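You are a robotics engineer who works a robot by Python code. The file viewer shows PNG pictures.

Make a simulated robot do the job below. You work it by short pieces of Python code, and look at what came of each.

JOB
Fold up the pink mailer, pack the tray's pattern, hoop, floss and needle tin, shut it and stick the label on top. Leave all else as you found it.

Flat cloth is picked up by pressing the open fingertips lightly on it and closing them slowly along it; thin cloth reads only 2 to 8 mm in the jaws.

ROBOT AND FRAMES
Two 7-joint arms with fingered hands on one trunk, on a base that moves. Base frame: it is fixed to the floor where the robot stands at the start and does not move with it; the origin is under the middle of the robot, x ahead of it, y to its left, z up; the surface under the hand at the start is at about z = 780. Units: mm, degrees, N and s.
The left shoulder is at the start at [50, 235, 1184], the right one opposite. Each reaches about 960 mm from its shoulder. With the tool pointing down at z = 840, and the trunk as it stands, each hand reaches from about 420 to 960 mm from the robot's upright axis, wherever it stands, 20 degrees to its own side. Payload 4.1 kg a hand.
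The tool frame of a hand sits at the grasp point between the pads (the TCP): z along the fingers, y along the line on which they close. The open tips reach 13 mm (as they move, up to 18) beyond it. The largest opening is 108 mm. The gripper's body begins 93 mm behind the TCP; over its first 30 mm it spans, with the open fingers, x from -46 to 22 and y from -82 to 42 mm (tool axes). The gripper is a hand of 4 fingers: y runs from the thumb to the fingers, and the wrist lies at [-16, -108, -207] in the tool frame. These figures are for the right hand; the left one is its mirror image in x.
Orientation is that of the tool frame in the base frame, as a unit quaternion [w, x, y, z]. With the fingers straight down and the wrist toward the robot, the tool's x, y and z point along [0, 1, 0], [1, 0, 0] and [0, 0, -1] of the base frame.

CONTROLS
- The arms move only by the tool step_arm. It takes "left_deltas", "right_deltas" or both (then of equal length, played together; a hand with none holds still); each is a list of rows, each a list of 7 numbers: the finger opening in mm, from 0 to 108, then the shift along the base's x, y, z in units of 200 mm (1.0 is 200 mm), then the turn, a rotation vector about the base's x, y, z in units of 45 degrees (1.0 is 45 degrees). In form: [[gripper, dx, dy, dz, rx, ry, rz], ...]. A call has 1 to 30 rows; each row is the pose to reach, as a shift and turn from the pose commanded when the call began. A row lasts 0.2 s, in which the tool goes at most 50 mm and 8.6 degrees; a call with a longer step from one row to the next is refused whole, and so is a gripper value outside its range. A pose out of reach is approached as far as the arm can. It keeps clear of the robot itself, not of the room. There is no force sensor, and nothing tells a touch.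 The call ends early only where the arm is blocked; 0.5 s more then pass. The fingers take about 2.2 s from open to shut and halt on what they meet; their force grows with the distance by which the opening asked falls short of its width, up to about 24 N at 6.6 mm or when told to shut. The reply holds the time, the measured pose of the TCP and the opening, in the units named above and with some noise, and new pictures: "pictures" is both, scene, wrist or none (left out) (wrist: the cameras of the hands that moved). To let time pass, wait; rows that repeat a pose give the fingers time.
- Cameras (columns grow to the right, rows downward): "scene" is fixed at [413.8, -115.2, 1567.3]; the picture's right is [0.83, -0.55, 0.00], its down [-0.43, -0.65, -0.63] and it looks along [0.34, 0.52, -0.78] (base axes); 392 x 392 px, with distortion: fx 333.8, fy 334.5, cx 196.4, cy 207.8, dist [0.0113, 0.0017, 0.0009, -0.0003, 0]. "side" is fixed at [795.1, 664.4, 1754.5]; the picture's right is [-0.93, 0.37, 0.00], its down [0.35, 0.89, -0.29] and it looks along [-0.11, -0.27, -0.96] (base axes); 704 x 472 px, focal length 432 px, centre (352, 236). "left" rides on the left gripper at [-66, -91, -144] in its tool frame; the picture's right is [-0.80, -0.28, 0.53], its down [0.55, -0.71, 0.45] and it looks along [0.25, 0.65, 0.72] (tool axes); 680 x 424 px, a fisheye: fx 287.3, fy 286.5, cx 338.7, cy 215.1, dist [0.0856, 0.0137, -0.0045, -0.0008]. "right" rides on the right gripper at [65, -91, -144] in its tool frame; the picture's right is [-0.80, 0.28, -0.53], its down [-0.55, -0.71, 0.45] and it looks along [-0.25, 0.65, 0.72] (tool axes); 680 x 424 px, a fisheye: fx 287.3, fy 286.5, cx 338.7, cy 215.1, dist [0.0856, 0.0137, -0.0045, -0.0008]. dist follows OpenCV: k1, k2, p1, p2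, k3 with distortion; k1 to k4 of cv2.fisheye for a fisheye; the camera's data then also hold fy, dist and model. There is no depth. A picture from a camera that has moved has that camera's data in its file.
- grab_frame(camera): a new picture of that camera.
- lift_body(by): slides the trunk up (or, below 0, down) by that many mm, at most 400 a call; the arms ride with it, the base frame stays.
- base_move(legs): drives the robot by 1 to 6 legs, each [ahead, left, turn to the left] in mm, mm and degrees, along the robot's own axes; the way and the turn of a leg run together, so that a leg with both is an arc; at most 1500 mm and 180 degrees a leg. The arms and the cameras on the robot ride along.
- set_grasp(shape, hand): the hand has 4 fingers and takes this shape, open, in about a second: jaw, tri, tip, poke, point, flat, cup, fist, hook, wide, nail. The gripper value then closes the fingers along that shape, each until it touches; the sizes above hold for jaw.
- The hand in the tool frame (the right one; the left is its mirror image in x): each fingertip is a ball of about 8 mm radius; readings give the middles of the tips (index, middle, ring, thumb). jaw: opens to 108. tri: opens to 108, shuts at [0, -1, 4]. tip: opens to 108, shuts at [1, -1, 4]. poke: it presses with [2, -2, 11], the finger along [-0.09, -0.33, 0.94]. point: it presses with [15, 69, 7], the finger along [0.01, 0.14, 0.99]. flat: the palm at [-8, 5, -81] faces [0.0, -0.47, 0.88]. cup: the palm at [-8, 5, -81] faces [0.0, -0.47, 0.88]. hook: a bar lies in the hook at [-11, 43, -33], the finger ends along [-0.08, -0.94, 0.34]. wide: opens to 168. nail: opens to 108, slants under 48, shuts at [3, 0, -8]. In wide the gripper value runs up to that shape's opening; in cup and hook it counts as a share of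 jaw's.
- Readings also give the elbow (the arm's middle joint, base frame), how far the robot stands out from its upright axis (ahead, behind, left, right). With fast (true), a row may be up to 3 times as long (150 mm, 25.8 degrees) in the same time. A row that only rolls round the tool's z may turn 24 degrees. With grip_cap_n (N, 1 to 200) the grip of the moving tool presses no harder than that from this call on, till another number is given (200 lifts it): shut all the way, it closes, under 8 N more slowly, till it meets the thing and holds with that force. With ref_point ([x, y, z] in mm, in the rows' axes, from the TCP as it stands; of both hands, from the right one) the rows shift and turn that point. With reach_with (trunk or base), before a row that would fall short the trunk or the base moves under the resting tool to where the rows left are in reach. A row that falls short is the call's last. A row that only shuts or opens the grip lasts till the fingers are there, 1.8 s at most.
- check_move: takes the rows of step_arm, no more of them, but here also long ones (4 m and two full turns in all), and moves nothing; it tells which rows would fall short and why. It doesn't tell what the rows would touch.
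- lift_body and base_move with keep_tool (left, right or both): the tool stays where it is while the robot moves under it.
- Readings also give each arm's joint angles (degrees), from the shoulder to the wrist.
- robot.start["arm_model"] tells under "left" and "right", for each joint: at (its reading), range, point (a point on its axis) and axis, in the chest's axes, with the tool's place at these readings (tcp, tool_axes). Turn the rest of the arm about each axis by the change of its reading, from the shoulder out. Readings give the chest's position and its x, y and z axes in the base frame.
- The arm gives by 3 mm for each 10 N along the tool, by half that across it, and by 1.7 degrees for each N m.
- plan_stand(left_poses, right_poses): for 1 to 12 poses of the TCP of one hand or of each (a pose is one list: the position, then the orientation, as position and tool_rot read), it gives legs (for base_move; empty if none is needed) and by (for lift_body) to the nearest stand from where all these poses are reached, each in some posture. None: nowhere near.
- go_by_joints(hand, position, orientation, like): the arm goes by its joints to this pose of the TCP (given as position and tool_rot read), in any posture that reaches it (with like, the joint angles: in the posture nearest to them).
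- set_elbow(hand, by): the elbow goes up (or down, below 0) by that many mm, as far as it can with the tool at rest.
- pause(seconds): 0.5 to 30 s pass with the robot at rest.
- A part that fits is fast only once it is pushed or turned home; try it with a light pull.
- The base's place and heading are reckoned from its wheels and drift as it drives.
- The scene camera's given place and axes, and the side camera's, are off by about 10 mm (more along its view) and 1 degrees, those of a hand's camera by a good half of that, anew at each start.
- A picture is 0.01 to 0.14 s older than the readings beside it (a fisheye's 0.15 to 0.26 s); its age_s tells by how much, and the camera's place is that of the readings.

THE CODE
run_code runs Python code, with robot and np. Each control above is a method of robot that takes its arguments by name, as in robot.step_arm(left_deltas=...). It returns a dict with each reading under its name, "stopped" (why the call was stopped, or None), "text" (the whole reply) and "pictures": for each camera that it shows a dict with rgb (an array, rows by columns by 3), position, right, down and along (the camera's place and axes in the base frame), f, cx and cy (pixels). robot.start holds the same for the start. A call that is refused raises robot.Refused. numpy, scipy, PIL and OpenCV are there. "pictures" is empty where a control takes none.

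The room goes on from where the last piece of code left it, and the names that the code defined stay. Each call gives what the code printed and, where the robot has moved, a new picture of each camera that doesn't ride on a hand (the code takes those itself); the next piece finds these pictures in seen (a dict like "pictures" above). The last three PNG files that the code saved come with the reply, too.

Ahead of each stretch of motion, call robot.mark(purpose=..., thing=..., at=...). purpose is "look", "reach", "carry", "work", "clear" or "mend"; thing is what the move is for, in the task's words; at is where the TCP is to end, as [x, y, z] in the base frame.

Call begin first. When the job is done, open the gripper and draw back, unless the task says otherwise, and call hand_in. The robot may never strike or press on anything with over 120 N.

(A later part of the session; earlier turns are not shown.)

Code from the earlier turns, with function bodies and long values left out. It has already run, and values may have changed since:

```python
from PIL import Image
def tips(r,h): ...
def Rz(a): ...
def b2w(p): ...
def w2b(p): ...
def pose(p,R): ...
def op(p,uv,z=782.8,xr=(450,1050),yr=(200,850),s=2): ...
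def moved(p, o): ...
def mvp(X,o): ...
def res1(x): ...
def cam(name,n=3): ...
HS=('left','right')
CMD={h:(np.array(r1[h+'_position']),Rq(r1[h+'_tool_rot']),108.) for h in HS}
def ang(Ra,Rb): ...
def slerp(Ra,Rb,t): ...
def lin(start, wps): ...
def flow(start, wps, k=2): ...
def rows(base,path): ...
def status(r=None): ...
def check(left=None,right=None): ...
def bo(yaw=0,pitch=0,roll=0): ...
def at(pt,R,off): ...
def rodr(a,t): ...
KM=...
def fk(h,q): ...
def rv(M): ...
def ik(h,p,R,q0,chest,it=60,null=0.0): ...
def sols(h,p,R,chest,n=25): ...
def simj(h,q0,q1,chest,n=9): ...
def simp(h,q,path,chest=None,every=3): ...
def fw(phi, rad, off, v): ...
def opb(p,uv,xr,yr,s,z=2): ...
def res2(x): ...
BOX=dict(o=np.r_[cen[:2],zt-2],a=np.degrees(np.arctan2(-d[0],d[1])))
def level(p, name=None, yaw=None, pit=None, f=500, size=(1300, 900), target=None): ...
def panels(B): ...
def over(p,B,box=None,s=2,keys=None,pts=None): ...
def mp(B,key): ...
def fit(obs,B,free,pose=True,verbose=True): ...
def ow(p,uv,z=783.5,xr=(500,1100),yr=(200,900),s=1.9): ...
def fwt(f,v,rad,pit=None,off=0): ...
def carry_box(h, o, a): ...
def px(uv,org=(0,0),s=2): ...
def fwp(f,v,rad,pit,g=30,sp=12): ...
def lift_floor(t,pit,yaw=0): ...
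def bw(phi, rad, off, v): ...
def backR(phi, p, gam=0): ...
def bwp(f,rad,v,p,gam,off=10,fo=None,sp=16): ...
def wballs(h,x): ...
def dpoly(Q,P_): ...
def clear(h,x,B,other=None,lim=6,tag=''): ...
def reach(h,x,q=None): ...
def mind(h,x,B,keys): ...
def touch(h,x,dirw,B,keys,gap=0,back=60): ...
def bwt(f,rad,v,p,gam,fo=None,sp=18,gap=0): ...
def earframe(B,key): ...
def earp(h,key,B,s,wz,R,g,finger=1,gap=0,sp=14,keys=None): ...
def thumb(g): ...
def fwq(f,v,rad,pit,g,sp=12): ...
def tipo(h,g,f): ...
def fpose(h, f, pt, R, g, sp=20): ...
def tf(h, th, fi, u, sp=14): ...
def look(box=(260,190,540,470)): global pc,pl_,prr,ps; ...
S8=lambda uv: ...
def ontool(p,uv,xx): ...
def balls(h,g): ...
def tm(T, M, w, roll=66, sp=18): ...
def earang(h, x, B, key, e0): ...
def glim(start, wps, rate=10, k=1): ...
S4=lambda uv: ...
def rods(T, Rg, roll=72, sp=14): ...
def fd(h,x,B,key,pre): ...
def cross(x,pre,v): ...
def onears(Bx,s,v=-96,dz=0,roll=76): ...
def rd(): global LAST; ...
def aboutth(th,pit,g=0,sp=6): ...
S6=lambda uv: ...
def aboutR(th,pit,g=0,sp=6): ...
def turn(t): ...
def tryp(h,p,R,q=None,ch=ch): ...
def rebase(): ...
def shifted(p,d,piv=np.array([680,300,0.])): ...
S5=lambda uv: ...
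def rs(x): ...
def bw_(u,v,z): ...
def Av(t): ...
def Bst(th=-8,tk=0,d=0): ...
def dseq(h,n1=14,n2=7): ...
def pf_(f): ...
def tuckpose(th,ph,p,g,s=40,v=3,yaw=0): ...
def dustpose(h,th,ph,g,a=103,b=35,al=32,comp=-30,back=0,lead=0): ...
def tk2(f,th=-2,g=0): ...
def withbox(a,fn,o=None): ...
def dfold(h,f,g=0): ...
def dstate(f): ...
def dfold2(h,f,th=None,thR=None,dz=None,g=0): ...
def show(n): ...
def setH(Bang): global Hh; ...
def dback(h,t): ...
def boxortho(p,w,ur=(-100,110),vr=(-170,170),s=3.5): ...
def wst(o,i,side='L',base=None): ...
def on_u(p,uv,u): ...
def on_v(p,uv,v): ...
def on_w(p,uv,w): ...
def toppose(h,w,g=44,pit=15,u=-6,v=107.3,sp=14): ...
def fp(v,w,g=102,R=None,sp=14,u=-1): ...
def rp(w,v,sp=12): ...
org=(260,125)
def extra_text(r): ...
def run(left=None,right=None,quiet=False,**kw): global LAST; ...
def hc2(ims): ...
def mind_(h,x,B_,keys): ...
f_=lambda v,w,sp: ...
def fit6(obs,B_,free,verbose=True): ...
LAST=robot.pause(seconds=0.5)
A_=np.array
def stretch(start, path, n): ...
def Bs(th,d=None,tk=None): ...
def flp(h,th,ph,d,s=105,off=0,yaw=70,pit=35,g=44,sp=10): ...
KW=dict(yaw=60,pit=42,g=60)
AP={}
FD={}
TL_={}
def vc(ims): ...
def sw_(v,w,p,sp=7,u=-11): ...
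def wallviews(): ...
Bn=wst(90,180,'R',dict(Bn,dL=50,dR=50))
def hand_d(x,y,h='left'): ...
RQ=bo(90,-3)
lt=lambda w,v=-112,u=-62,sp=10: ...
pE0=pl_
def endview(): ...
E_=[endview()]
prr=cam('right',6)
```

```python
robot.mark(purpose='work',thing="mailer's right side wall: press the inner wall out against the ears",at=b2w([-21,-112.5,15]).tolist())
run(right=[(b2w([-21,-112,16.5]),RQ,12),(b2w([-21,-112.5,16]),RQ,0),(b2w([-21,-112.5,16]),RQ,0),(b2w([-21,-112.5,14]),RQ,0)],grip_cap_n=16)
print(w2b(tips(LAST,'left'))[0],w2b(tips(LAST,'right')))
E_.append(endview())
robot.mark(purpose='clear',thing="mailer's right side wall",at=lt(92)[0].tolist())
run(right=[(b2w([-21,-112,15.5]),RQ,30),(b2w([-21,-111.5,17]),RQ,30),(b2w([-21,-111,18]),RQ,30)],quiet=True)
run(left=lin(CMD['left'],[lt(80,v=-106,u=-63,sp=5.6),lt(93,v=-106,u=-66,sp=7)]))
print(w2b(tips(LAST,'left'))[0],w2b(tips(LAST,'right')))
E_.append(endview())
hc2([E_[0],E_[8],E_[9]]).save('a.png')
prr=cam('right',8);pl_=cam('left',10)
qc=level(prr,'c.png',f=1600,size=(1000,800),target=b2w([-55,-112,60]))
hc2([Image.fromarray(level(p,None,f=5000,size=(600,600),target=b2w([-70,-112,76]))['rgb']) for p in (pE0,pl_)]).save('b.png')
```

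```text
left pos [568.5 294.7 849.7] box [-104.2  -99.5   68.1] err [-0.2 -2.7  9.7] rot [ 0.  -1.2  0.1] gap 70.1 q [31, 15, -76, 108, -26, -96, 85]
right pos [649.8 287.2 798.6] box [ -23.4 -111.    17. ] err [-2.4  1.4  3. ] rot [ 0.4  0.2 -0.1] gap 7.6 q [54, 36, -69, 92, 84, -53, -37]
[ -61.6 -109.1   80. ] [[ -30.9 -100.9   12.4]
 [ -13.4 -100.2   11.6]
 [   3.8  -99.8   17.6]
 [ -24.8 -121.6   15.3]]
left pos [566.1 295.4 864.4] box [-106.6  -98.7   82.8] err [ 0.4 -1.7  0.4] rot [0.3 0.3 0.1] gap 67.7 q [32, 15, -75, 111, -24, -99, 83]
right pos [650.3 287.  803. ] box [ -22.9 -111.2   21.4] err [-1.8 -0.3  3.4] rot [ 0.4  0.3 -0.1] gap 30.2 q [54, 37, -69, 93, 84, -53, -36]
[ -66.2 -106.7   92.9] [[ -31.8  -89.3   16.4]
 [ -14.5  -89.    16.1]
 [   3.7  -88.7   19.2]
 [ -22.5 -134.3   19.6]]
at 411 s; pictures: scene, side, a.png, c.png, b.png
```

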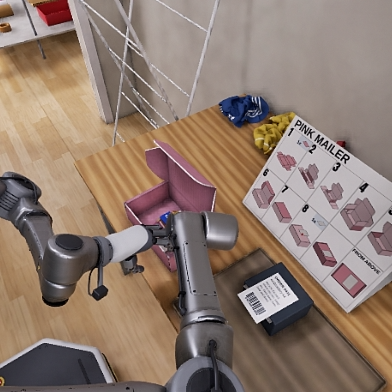

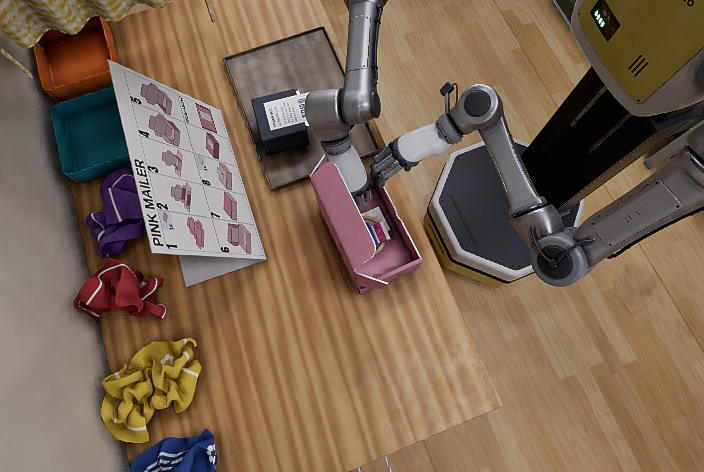

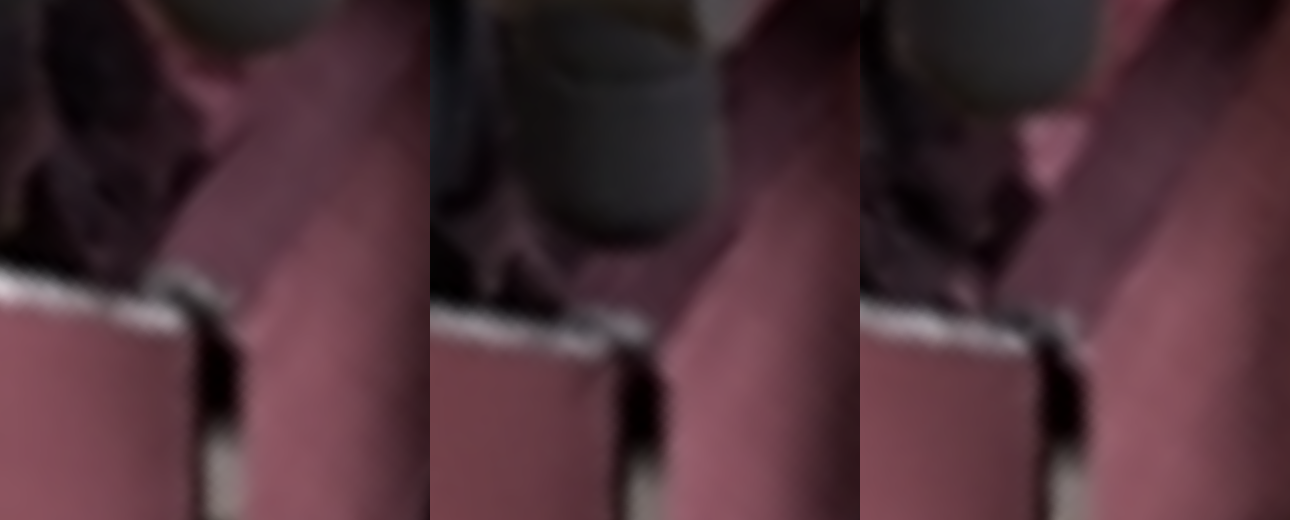

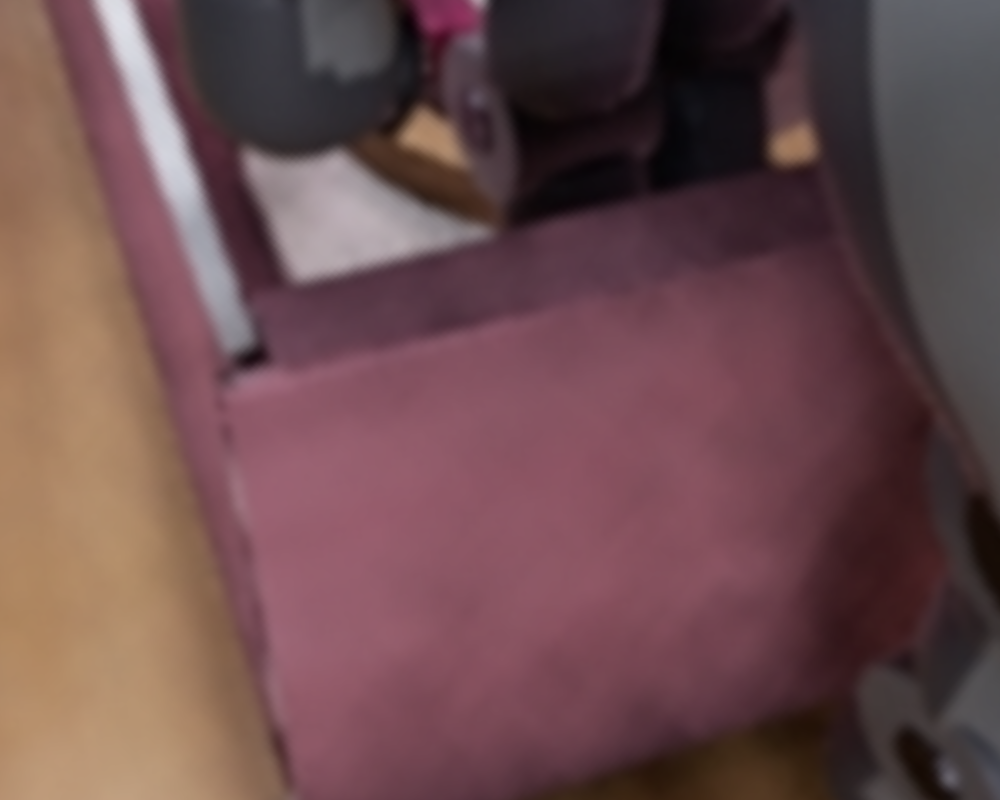

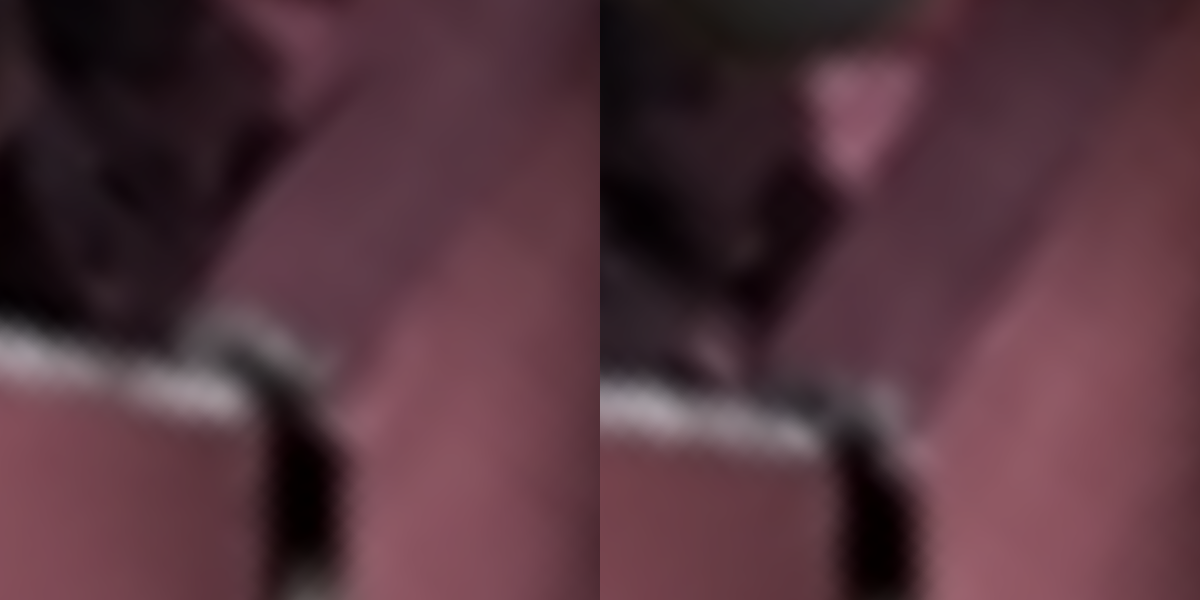

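```python
ps=cam('side',6)
over(ps,Bn,(260,125,430,315),5,keys=['F','oL','lid','dL','dR']).save('a.png')
```

```text
at 411 s; pictures: a.png
```

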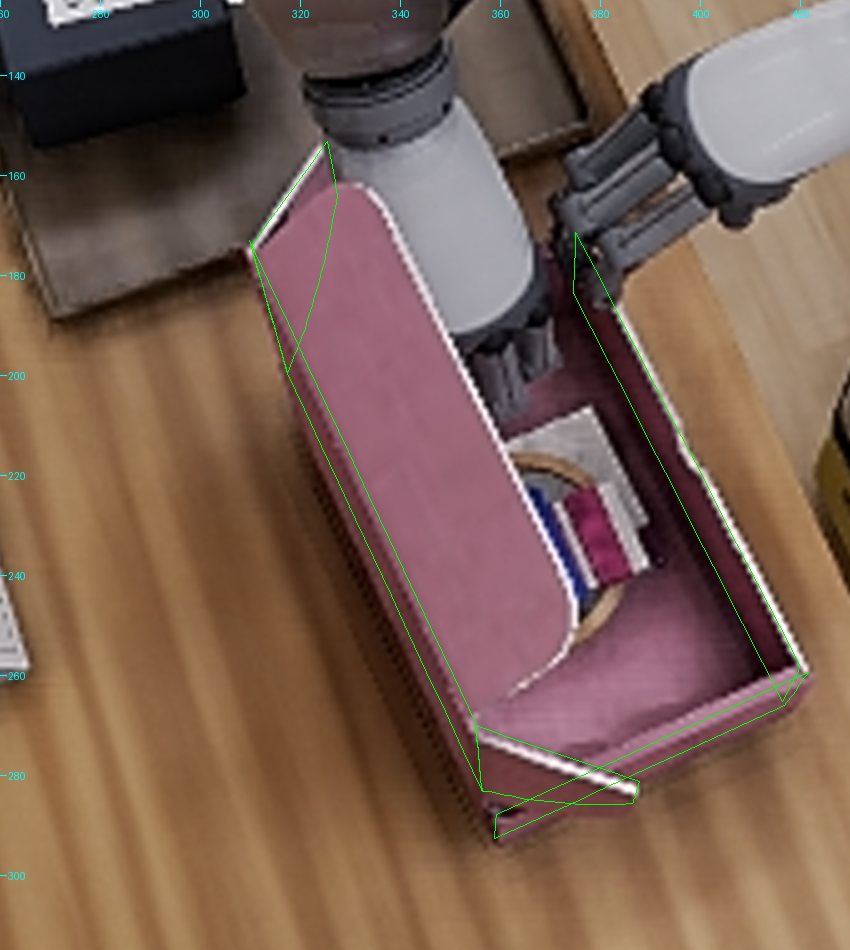

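```python
obs=[(ps,('F',2),px((806,670),org,5)),(ps,('lid',1),px((248,252),org,5)),(ps,('lid',2),px((475,724),org,5)),(ps,('dL',4),px((637,791),org,5)),(ps,('dR',4),px((324,144),org,5)),(ps,('oL',3),px((499,842),org,5)),(ps,('oL',1),px((812,680),org,5)),(qc,('F',1),A_([240,345.])),(qc,('oR',1),A_([228,388.]))]
B=fit(obs,dict(Bn,oR=90,oL=90,B=90),['lid','dL','dR']);Bn=dict(B);setH(B['B']);TH0=B['lid']+B['B']-90
PH0={'left':B['dL'],'right':B['dR']}
for h in HS:
    sg=1 if h=='left' else -1
    R_=bo(-sg*60,42);c0=CMD[h]
    w3=fpose(h,'i',[36,sg*168,174],R_,60,22)
    w4=flp(h,TH0,PH0[h],50,off=6,sp=12,**KW)
    if h=='left':
        wp=[fpose(h,'i',[-80,-70,118],slerp(c0[1],R_,0.08),68,26),fpose(h,'i',[-70,60,152],slerp(c0[1],R_,0.5),64,40),fpose(h,'i',[-22,155,160],slerp(c0[1],R_,0.92),60,34),w3,w4]
    else:
        wp=[(c0[0]+[-1,0,2],c0[1],30,2),(b2w([-24,-111,60]),c0[1],32,20),(b2w([-28,-118,98]),slerp(c0[1],R_,0.12),40,22),fpose(h,'i',[-14,sg*158,140],slerp(c0[1],R_,0.75),56,26),w3,w4]
    AP[h]=glim(c0,wp,10,1)
    FD[h]=[flp(h,np.interp(t,[0,1],[TH0,1]),PH0[h]+(97-PH0[h])*t,50-8*t,**KW)[:3] for t in np.linspace(0,1,8)]
print([len(AP[h]) for h in HS])
n=max(len(AP[h]) for h in HS)
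for h in HS: AP[h]=stretch(CMD[h],AP[h],n)
for i in range(n):
    print(i,[np.round(w2b(AP[h][i][0]+AP[h][i][1]@tipo(h,AP[h][i][2],'i'))).tolist() for h in HS],hand_d(AP['left'][i],AP['right'][i]))
    for h in HS: clear(h,AP[h][i],B,None,lim=7,tag='     '+h) if min(v[0] for v in mind_(h,AP[h][i],B,['F','oL','oR','iR','dL','dR','tuck','lid']).values())<7 else None
check(left=AP['left']+FD['left'],right=AP['right']+FD['right'])
```

```text
{'o': array([665.9, 401.4, 781.6]), 'a': np.float64(2.6422852853570427)} {'F': 91.4, 'B': 90.0, 'eFL': 90.0, 'eFR': 85.8, 'eBL': 90.0, 'lid': -2.8, 'oL': 90.0, 'iL': 180.0, 'eBR': 84.2, 'oR': 90.0, 'iR': 180.0, 'tuck': 51.0, 'dL': 48.6, 'dR': 48.2} 
res [ 0.1  0.3  0.1 -2.3 -0.8  2.1  0.5  0.1  0.2 -0.5  0.1 -0.1  0.3 -2.9  0.6 -0.7  0.1 -2.6]
[16, 18]
0 [[-71.0, -91.0, 104.0], [-29.0, -91.0, 14.0]] ('m2', 'palm', 21)
     right floor:itip 3; dR:palm 2; TABLE:itip 6
1 [[-76.0, -71.0, 114.0], [-29.0, -91.0, 18.0]] ('itip', 'palm', 27)
     right dR:palm 3
2 [[-77.0, -48.0, 123.0], [-30.0, -90.0, 28.0]] ('itip', 'i0', 39)
     right dR:palm 5
3 [[-75.0, -20.0, 131.0], [-32.0, -89.0, 41.0]] ('itip', 'i0', 54)
4 [[-73.0, 9.0, 139.0], [-33.0, -89.0, 56.0]] ('itip', 'i0', 76)
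5 [[-70.0, 37.0, 146.0], [-34.0, -89.0, 75.0]] ('itip', 'm1', 99)
6 [[-65.0, 63.0, 151.0], [-34.0, -93.0, 92.0]] ('itip', 'm1', 125)
7 [[-56.0, 86.0, 154.0], [-31.0, -103.0, 103.0]] ('itip', 'm1', 159)
8 [[-46.0, 107.0, 156.0], [-27.0, -116.0, 112.0]] ('itip', 'm1', 198)
9 [[-35.0, 128.0, 158.0], [-23.0, -129.0, 121.0]] ('itip', 'm1', 238)
10 [[-24.0, 145.0, 160.0], [-18.0, -143.0, 130.0]] ('itip', 'i2', 273)
11 [[-9.0, 156.0, 163.0], [-11.0, -155.0, 141.0]] ('itip', 'itip', 296)
12 [[8.0, 162.0, 167.0], [3.0, -161.0, 151.0]] ('itip', 'itip', 307)
13 [[24.0, 164.0, 171.0], [19.0, -164.0, 163.0]] ('itip', 'itip', 313)
14 [[35.0, 164.0, 174.0], [33.0, -166.0, 172.0]] ('itip', 'itip', 314)
15 [[42.0, 160.0, 176.0], [41.0, -162.0, 175.0]] ('itip', 'itip', 306)
16 [[47.0, 154.0, 177.0], [46.0, -155.0, 177.0]] ('itip', 'itip', 293)
17 [[51.0, 148.0, 178.0], [52.0, -149.0, 178.0]] ('itip', 'itip', 281)
     left dL:itip 5
     right dR:itip 5
26 rows: every row is in reach
left fingertips at the last pose, as now bent (base frame): [[693.0, 506.0, 964.0], [707.0, 515.0, 964.0], [722.0, 527.0, 967.0], [669.0, 568.0, 908.0]]
right fingertips at the last pose, as now bent (base frame): [[693.0, 286.0, 950.0], [709.0, 277.0, 950.0], [725.0, 268.0, 953.0], [687.0, 251.0, 920.0]]
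at 411 s; pictures: scene, side
```

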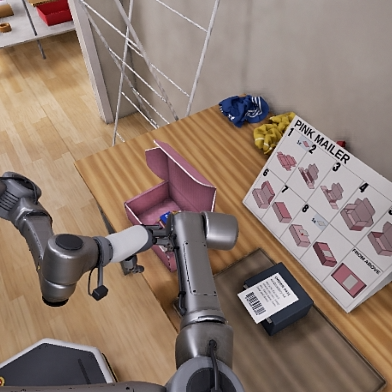

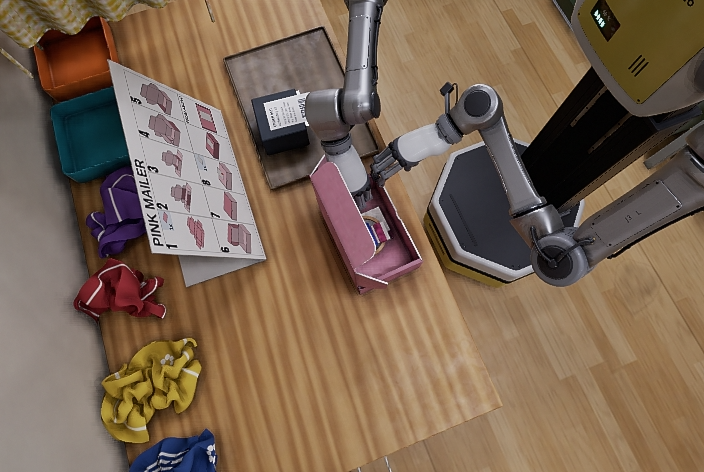

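```python
robot.mark(purpose='reach',thing="mailer's dust flaps",at=AP['right'][-1][0].tolist())
ok=run(left=AP['left'],right=AP['right'],grip_cap_n=200)
ps=cam('side');pR1=cam('right',8);pL1_=cam('left',8)
print(w2b(tips(LAST,'right'))[0],w2b(tips(LAST,'left'))[0])
over(ps,B,(260,125,430,315),5,keys=['F','lid','dL','dR']).save('a.png')
vc([Image.fromarray(level(pL1_,None,f=2600,size=(1300,620),target=b2w([0,-107,42]))['rgb']),Image.fromarray(level(pR1,None,f=2600,size=(1300,620),target=b2w([0,107,42]))['rgb'])]).save('b.png')
hc2([Image.fromarray(level(pR1,None,f=2600,size=(650,500),target=b2w([-70,-110,70]))['rgb']),Image.fromarray(level(pL1_,None,f=2600,size=(650,500),target=b2w([-70,110,70]))['rgb'])]).save('c.png')
```

```text
left pos [699.8 578.6 941.2] box [ 42.1 175.4 159.6] err [-1.8 -3.7  2.9] rot [0.5 0.1 0.2] gap 60.2 q [22, 55, -36, 84, -33, 36, 84]
right pos [716.5 226.3 939.5] box [  42.5 -177.3  157.9] err [-1.9  1.9  1.3] rot [0.2 0.  0.4] gap 58.8 q [33, 49, -39, 102, 108, -25, -50]
[  49.2 -146.1  181.1] [ 51.3 144.  181.5]
at 416 s; pictures: scene, side, a.png, b.png, c.png
```

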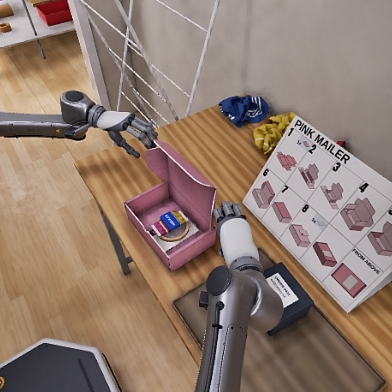

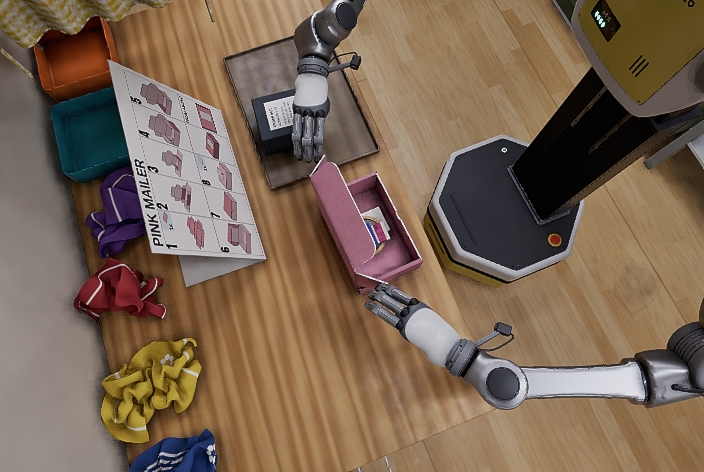

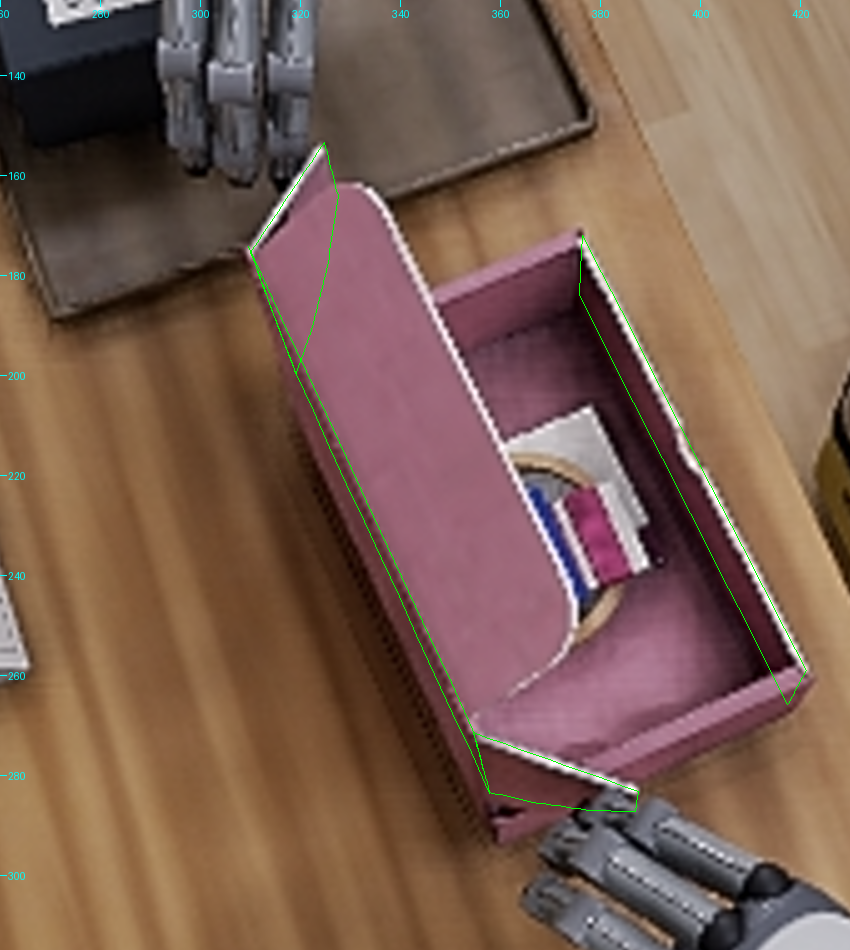

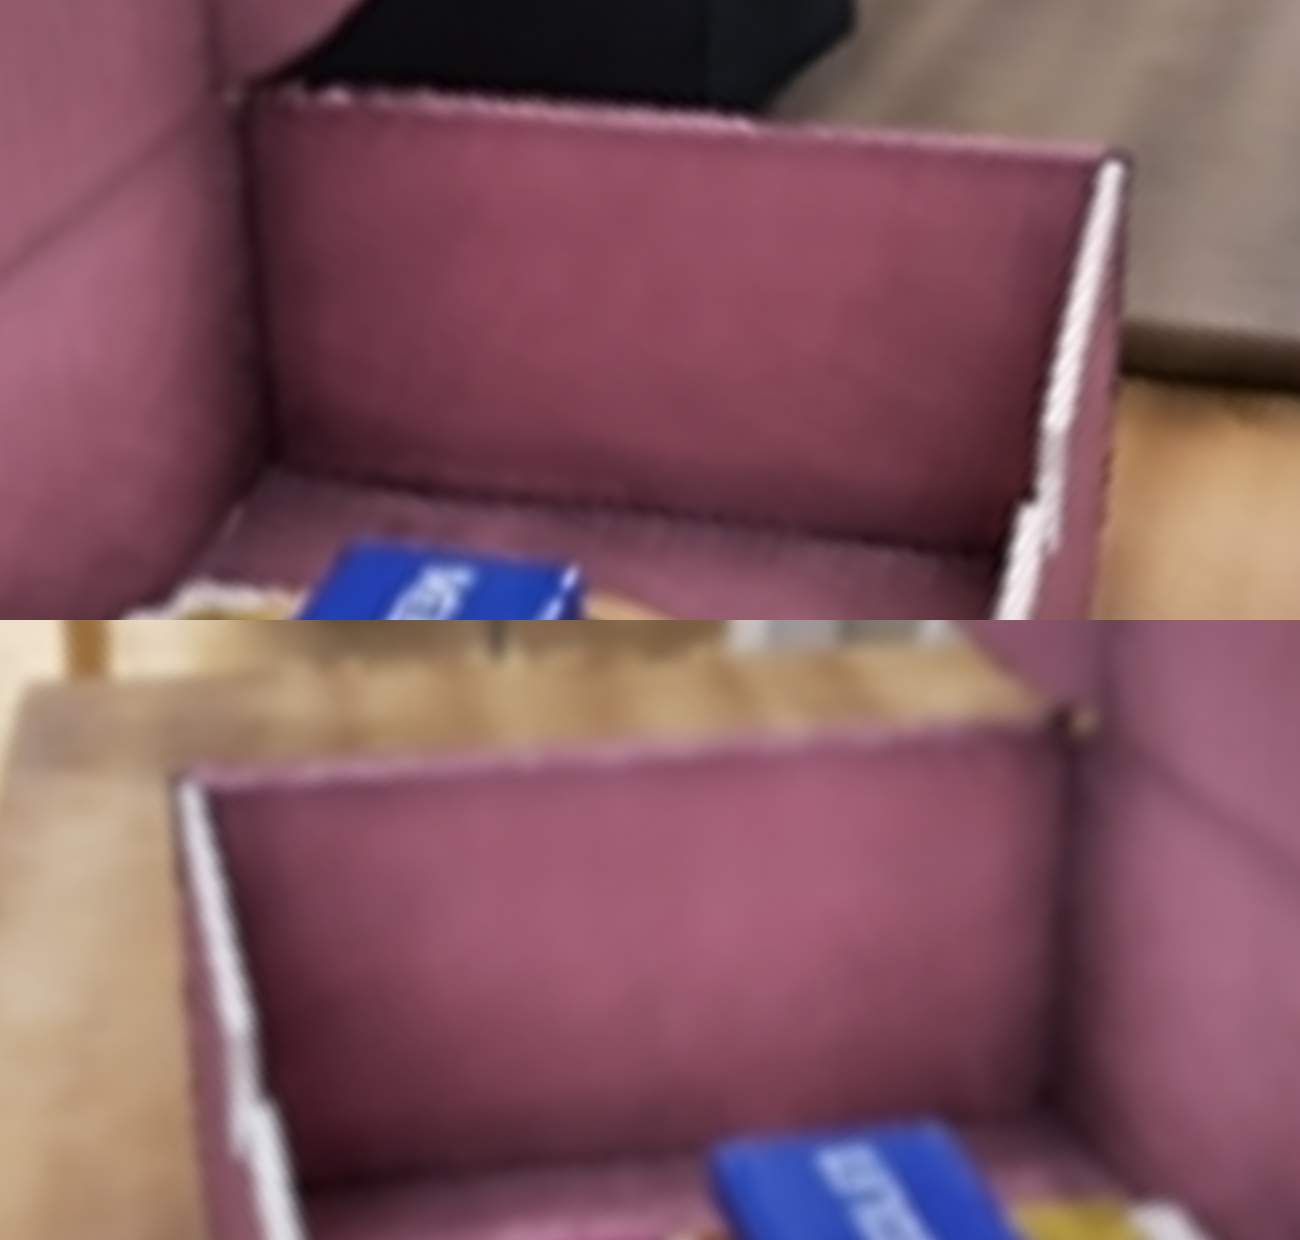

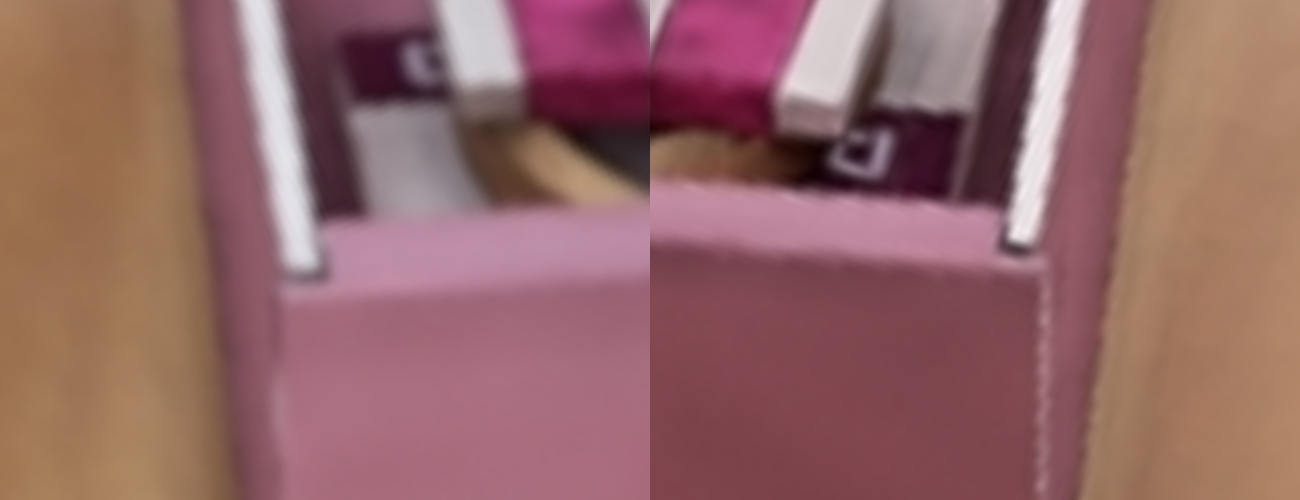

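```python
for h in HS:
    TL_[h]=[flp(h,t,97,42,**KW)[:3] for t in np.linspace(1,57,13)[1:]]
    simp(h,np.array(LAST[h+'_joint angles']),FD[h]+TL_[h],every=4)
print(KM['left']['rng'])
check(left=FD['left']+TL_['left'],right=FD['right']+TL_['right'])
```

```text
0 [22, 54, -36, 83, -32, 36, 83] e0.000 mg 61 elbow [ 272.4  861.7 1047.6]
4 [21, 55, -38, 87, -31, 32, 82] e0.000 mg 57 elbow [ 266.8  864.2 1047.4]
8 [20, 55, -40, 91, -31, 29, 81] e0.000 mg 53 elbow [ 262.5  864.7 1045.4]
12 [15, 55, -39, 94, -30, 27, 77] e0.000 mg 50 elbow [ 236.4  867.6 1035. ]
16 [11, 53, -39, 94, -29, 28, 72] e0.000 mg 50 elbow [ 216.2  862.2 1019.5]
19 [10, 51, -39, 91, -28, 29, 69] e0.000 mg 53 elbow [ 207.   853.7 1006.1]
0 [32, 48, -38, 102, 104, -25, -47] e0.000 mg 42 elbow [ 337.8 -156.  1046.5]
4 [30, 45, -37, 106, 94, -25, -39] e0.000 mg 38 elbow [ 327.7 -146.4 1026.7]
8 [28, 43, -37, 108, 86, -25, -35] e0.000 mg 36 elbow [ 319.6 -138.  1011.9]
12 [23, 43, -37, 111, 84, -24, -35] e0.000 mg 33 elbow [ 292.1 -141.7  996.5]
16 [19, 42, -37, 112, 85, -23, -40] e0.000 mg 32 elbow [ 270.2 -140.   982.7]
19 [17, 40, -37, 110, 88, -24, -46] e0.000 mg 34 elbow [ 258.2 -133.4  971.4]
[[ -66.  170.]
 [ -23.  147.]
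 [-147.  147.]
 [   2.  144.]
 [-164.  164.]
 [-115.  115.]
 [-172.  172.]]
20 rows: every row is in reach
left fingertips at the last pose, as now bent (base frame): [[625.0, 506.0, 878.0], [639.0, 515.0, 878.0], [654.0, 527.0, 882.0], [604.0, 560.0, 828.0]]
right fingertips at the last pose, as now bent (base frame): [[632.0, 293.0, 878.0], [648.0, 285.0, 878.0], [664.0, 274.0, 880.0], [618.0, 237.0, 827.0]]
at 416 s; pictures: scene, side
```

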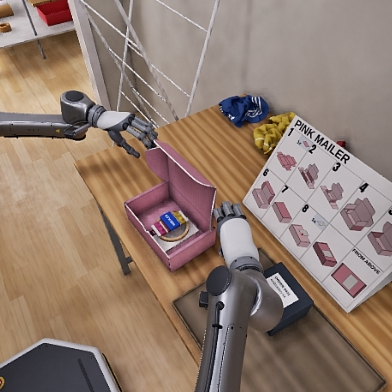

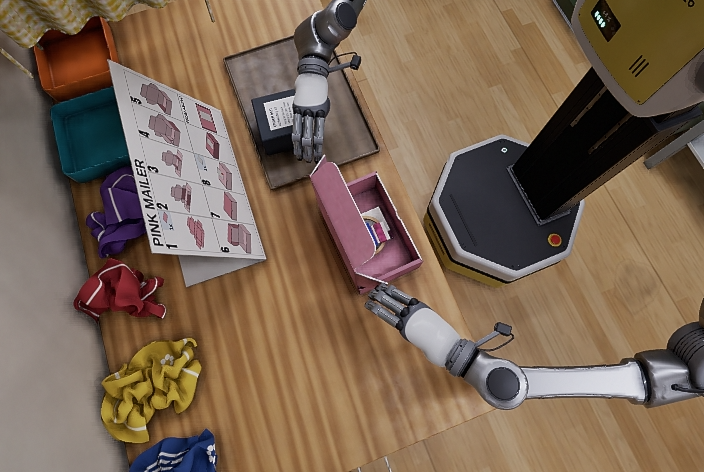

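```python
for h in HS:
    FD[h]=[flp(h,-3,PH0[h]+(97-PH0[h])*t,50-8*t,**KW)[:3] for t in np.linspace(0,1,9)]
robot.mark(purpose='work',thing="mailer's dust flaps: fold them in",at=FD['right'][-1][0].tolist())
ok=run(left=FD['left'],right=FD['right'])
look()
print(w2b(tips(LAST,'right'))[0],w2b(tips(LAST,'left'))[0])
over(ps,Bs(-3,97),(260,125,430,315),5,keys=['F','lid','dL','dR']).save('a.png')
qc=level(prr,'c.png',f=700,size=(1200,900),target=b2w([20,-80,120]))
ql2=level(pl_,'b.png',f=700,size=(1200,900),target=b2w([20,80,120]))
```

```text
left pos [689.8 539.2 941.3] box [ 30.2 136.5 159.7] err [ 0.8 -1.9  2.2] rot [0.5 0.1 0.3] gap 60.1 q [22, 54, -38, 89, -35, 29, 86]
right pos [701.  264.5 940.6] box [  28.8 -138.4  159. ] err [-0.8  0.   1.5] rot [ 0.3 -0.   0.4] gap 59.0 q [37, 50, -49, 107, 96, -15, -37]
[  37.2 -108.   180.9] [ 37.7 105.6 181.9]
at 418 s; pictures: scene, side, a.png, c.png, b.png
```

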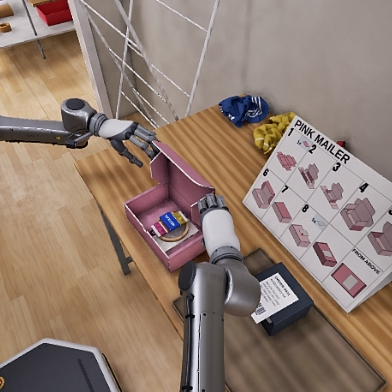

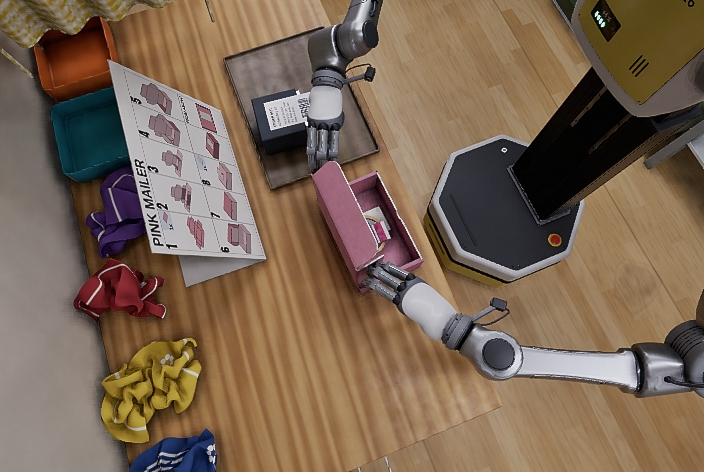

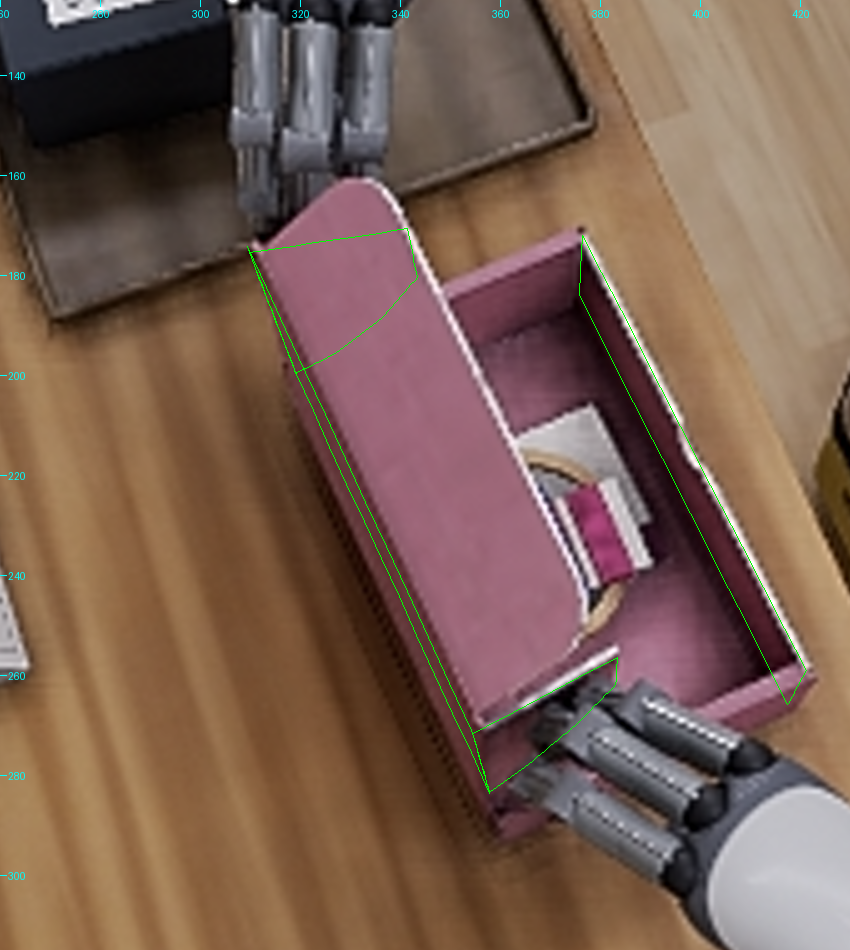

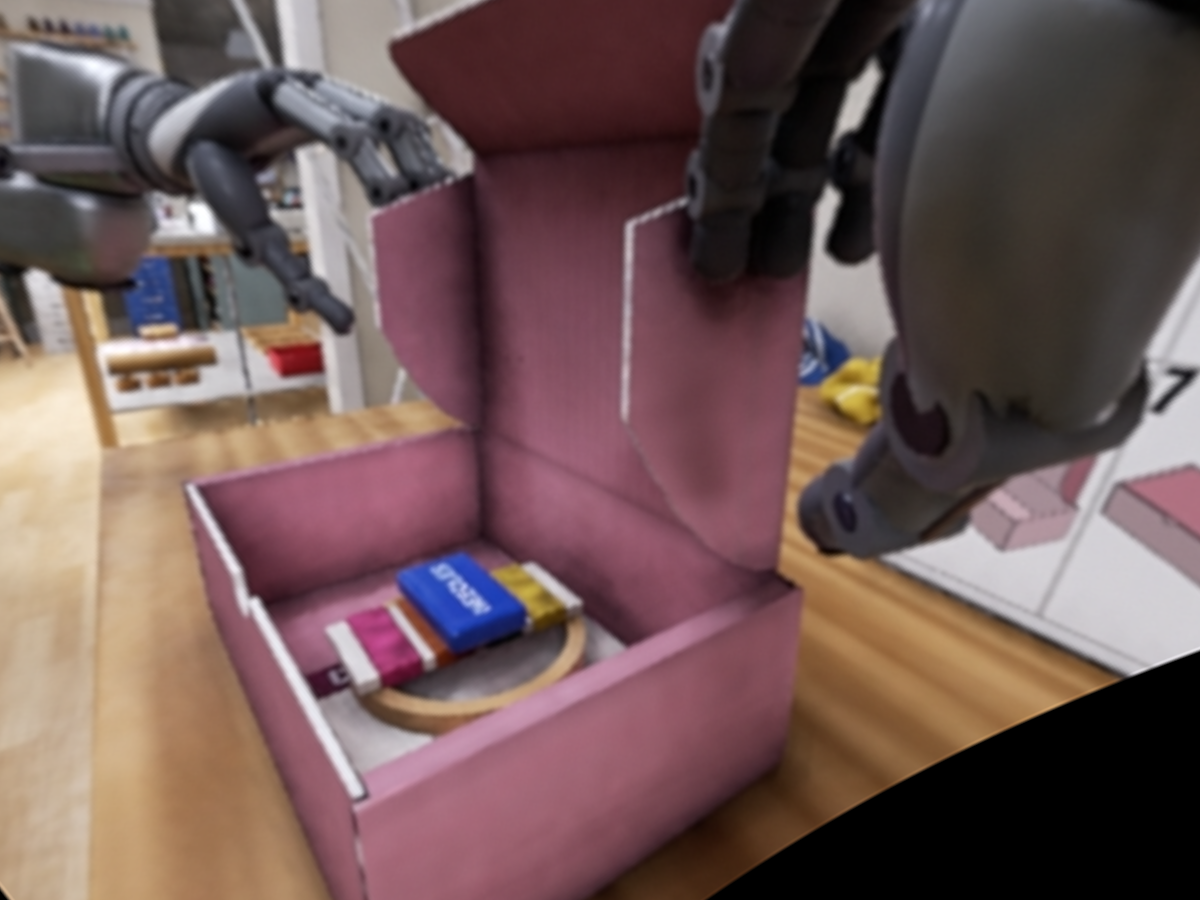

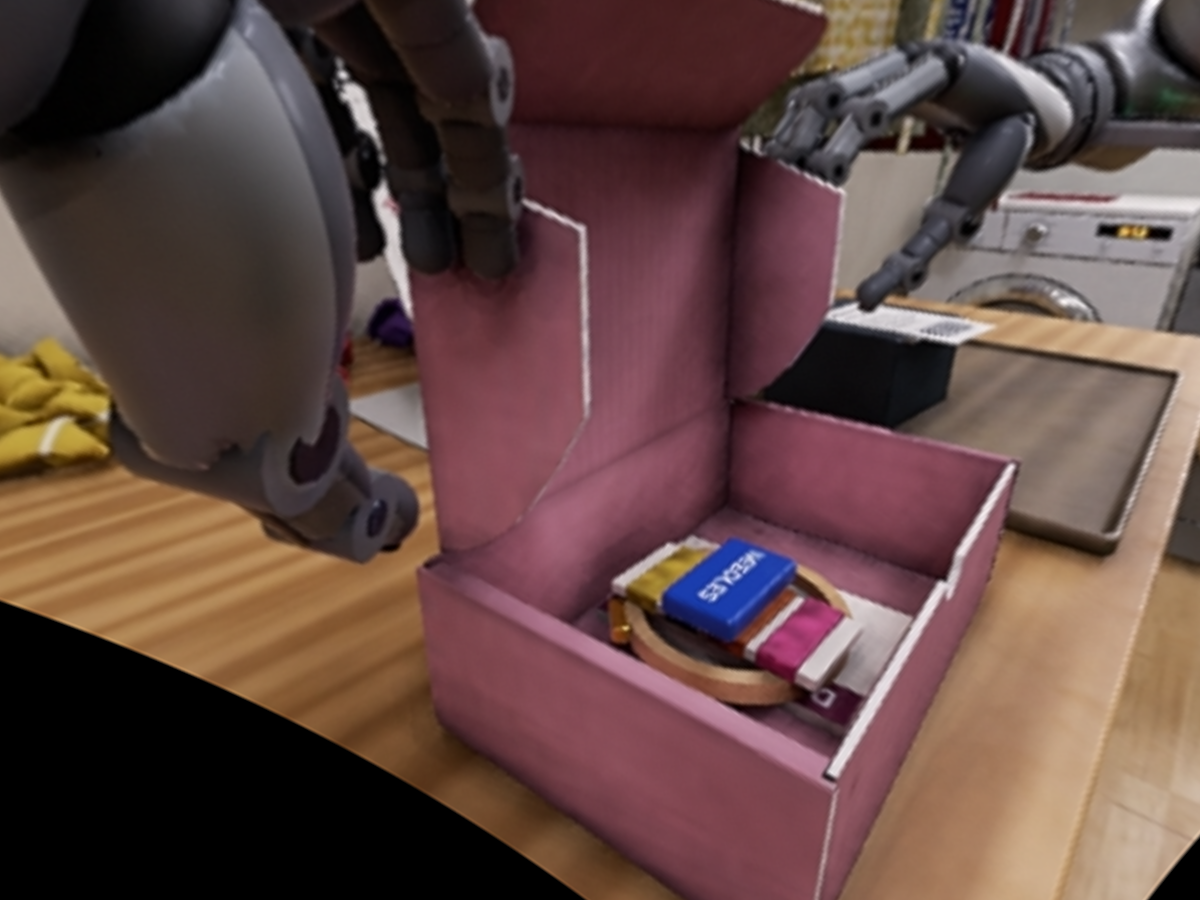

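```python
def tl(h,t,ph=97,off=0):
    x=flp(h,t,ph,41,s=106,off=off,**KW)
    return (x[0]+Rz(BOX['a'])@np.array([6*(t+3)/60,0,0]),x[1],x[2])
T1={h:[tl(h,t) for t in np.linspace(-3,28,8)[1:]] for h in HS}
robot.mark(purpose='work',thing="mailer's lid: tilt it in with the flaps",at=T1['right'][-1][0].tolist())
ok=run(left=T1['left'],right=T1['right'])
look()
print(w2b(tips(LAST,'right'))[0],w2b(tips(LAST,'left'))[0])
over(ps,Bs(28,97),(260,125,450,315),5,keys=['F','lid']).save('a.png')
qc=level(prr,'c.png',f=700,size=(1200,900),target=b2w([20,-80,110]))
ql2=level(pl_,'b.png',f=700,size=(1200,900),target=b2w([20,80,110]))
```

```text
left pos [643.4 537.3 908.1] box [-16.2 136.8 126.5] err [ 0.7 -1.8  2.1] rot [0.4 0.2 0.2] gap 60.1 q [14, 53, -36, 94, -36, 28, 82]
right pos [654.  261.6 908.1] box [ -18.3 -139.1  126.5] err [-1.5 -0.6  2.1] rot [ 0.3 -0.   0.4] gap 59.8 q [30, 51, -50, 112, 89, -11, -34]
[ -10.3 -107.9  148.5] [ -8.4 105.1 148.5]
at 420 s; pictures: scene, side, a.png, c.png, b.png
```

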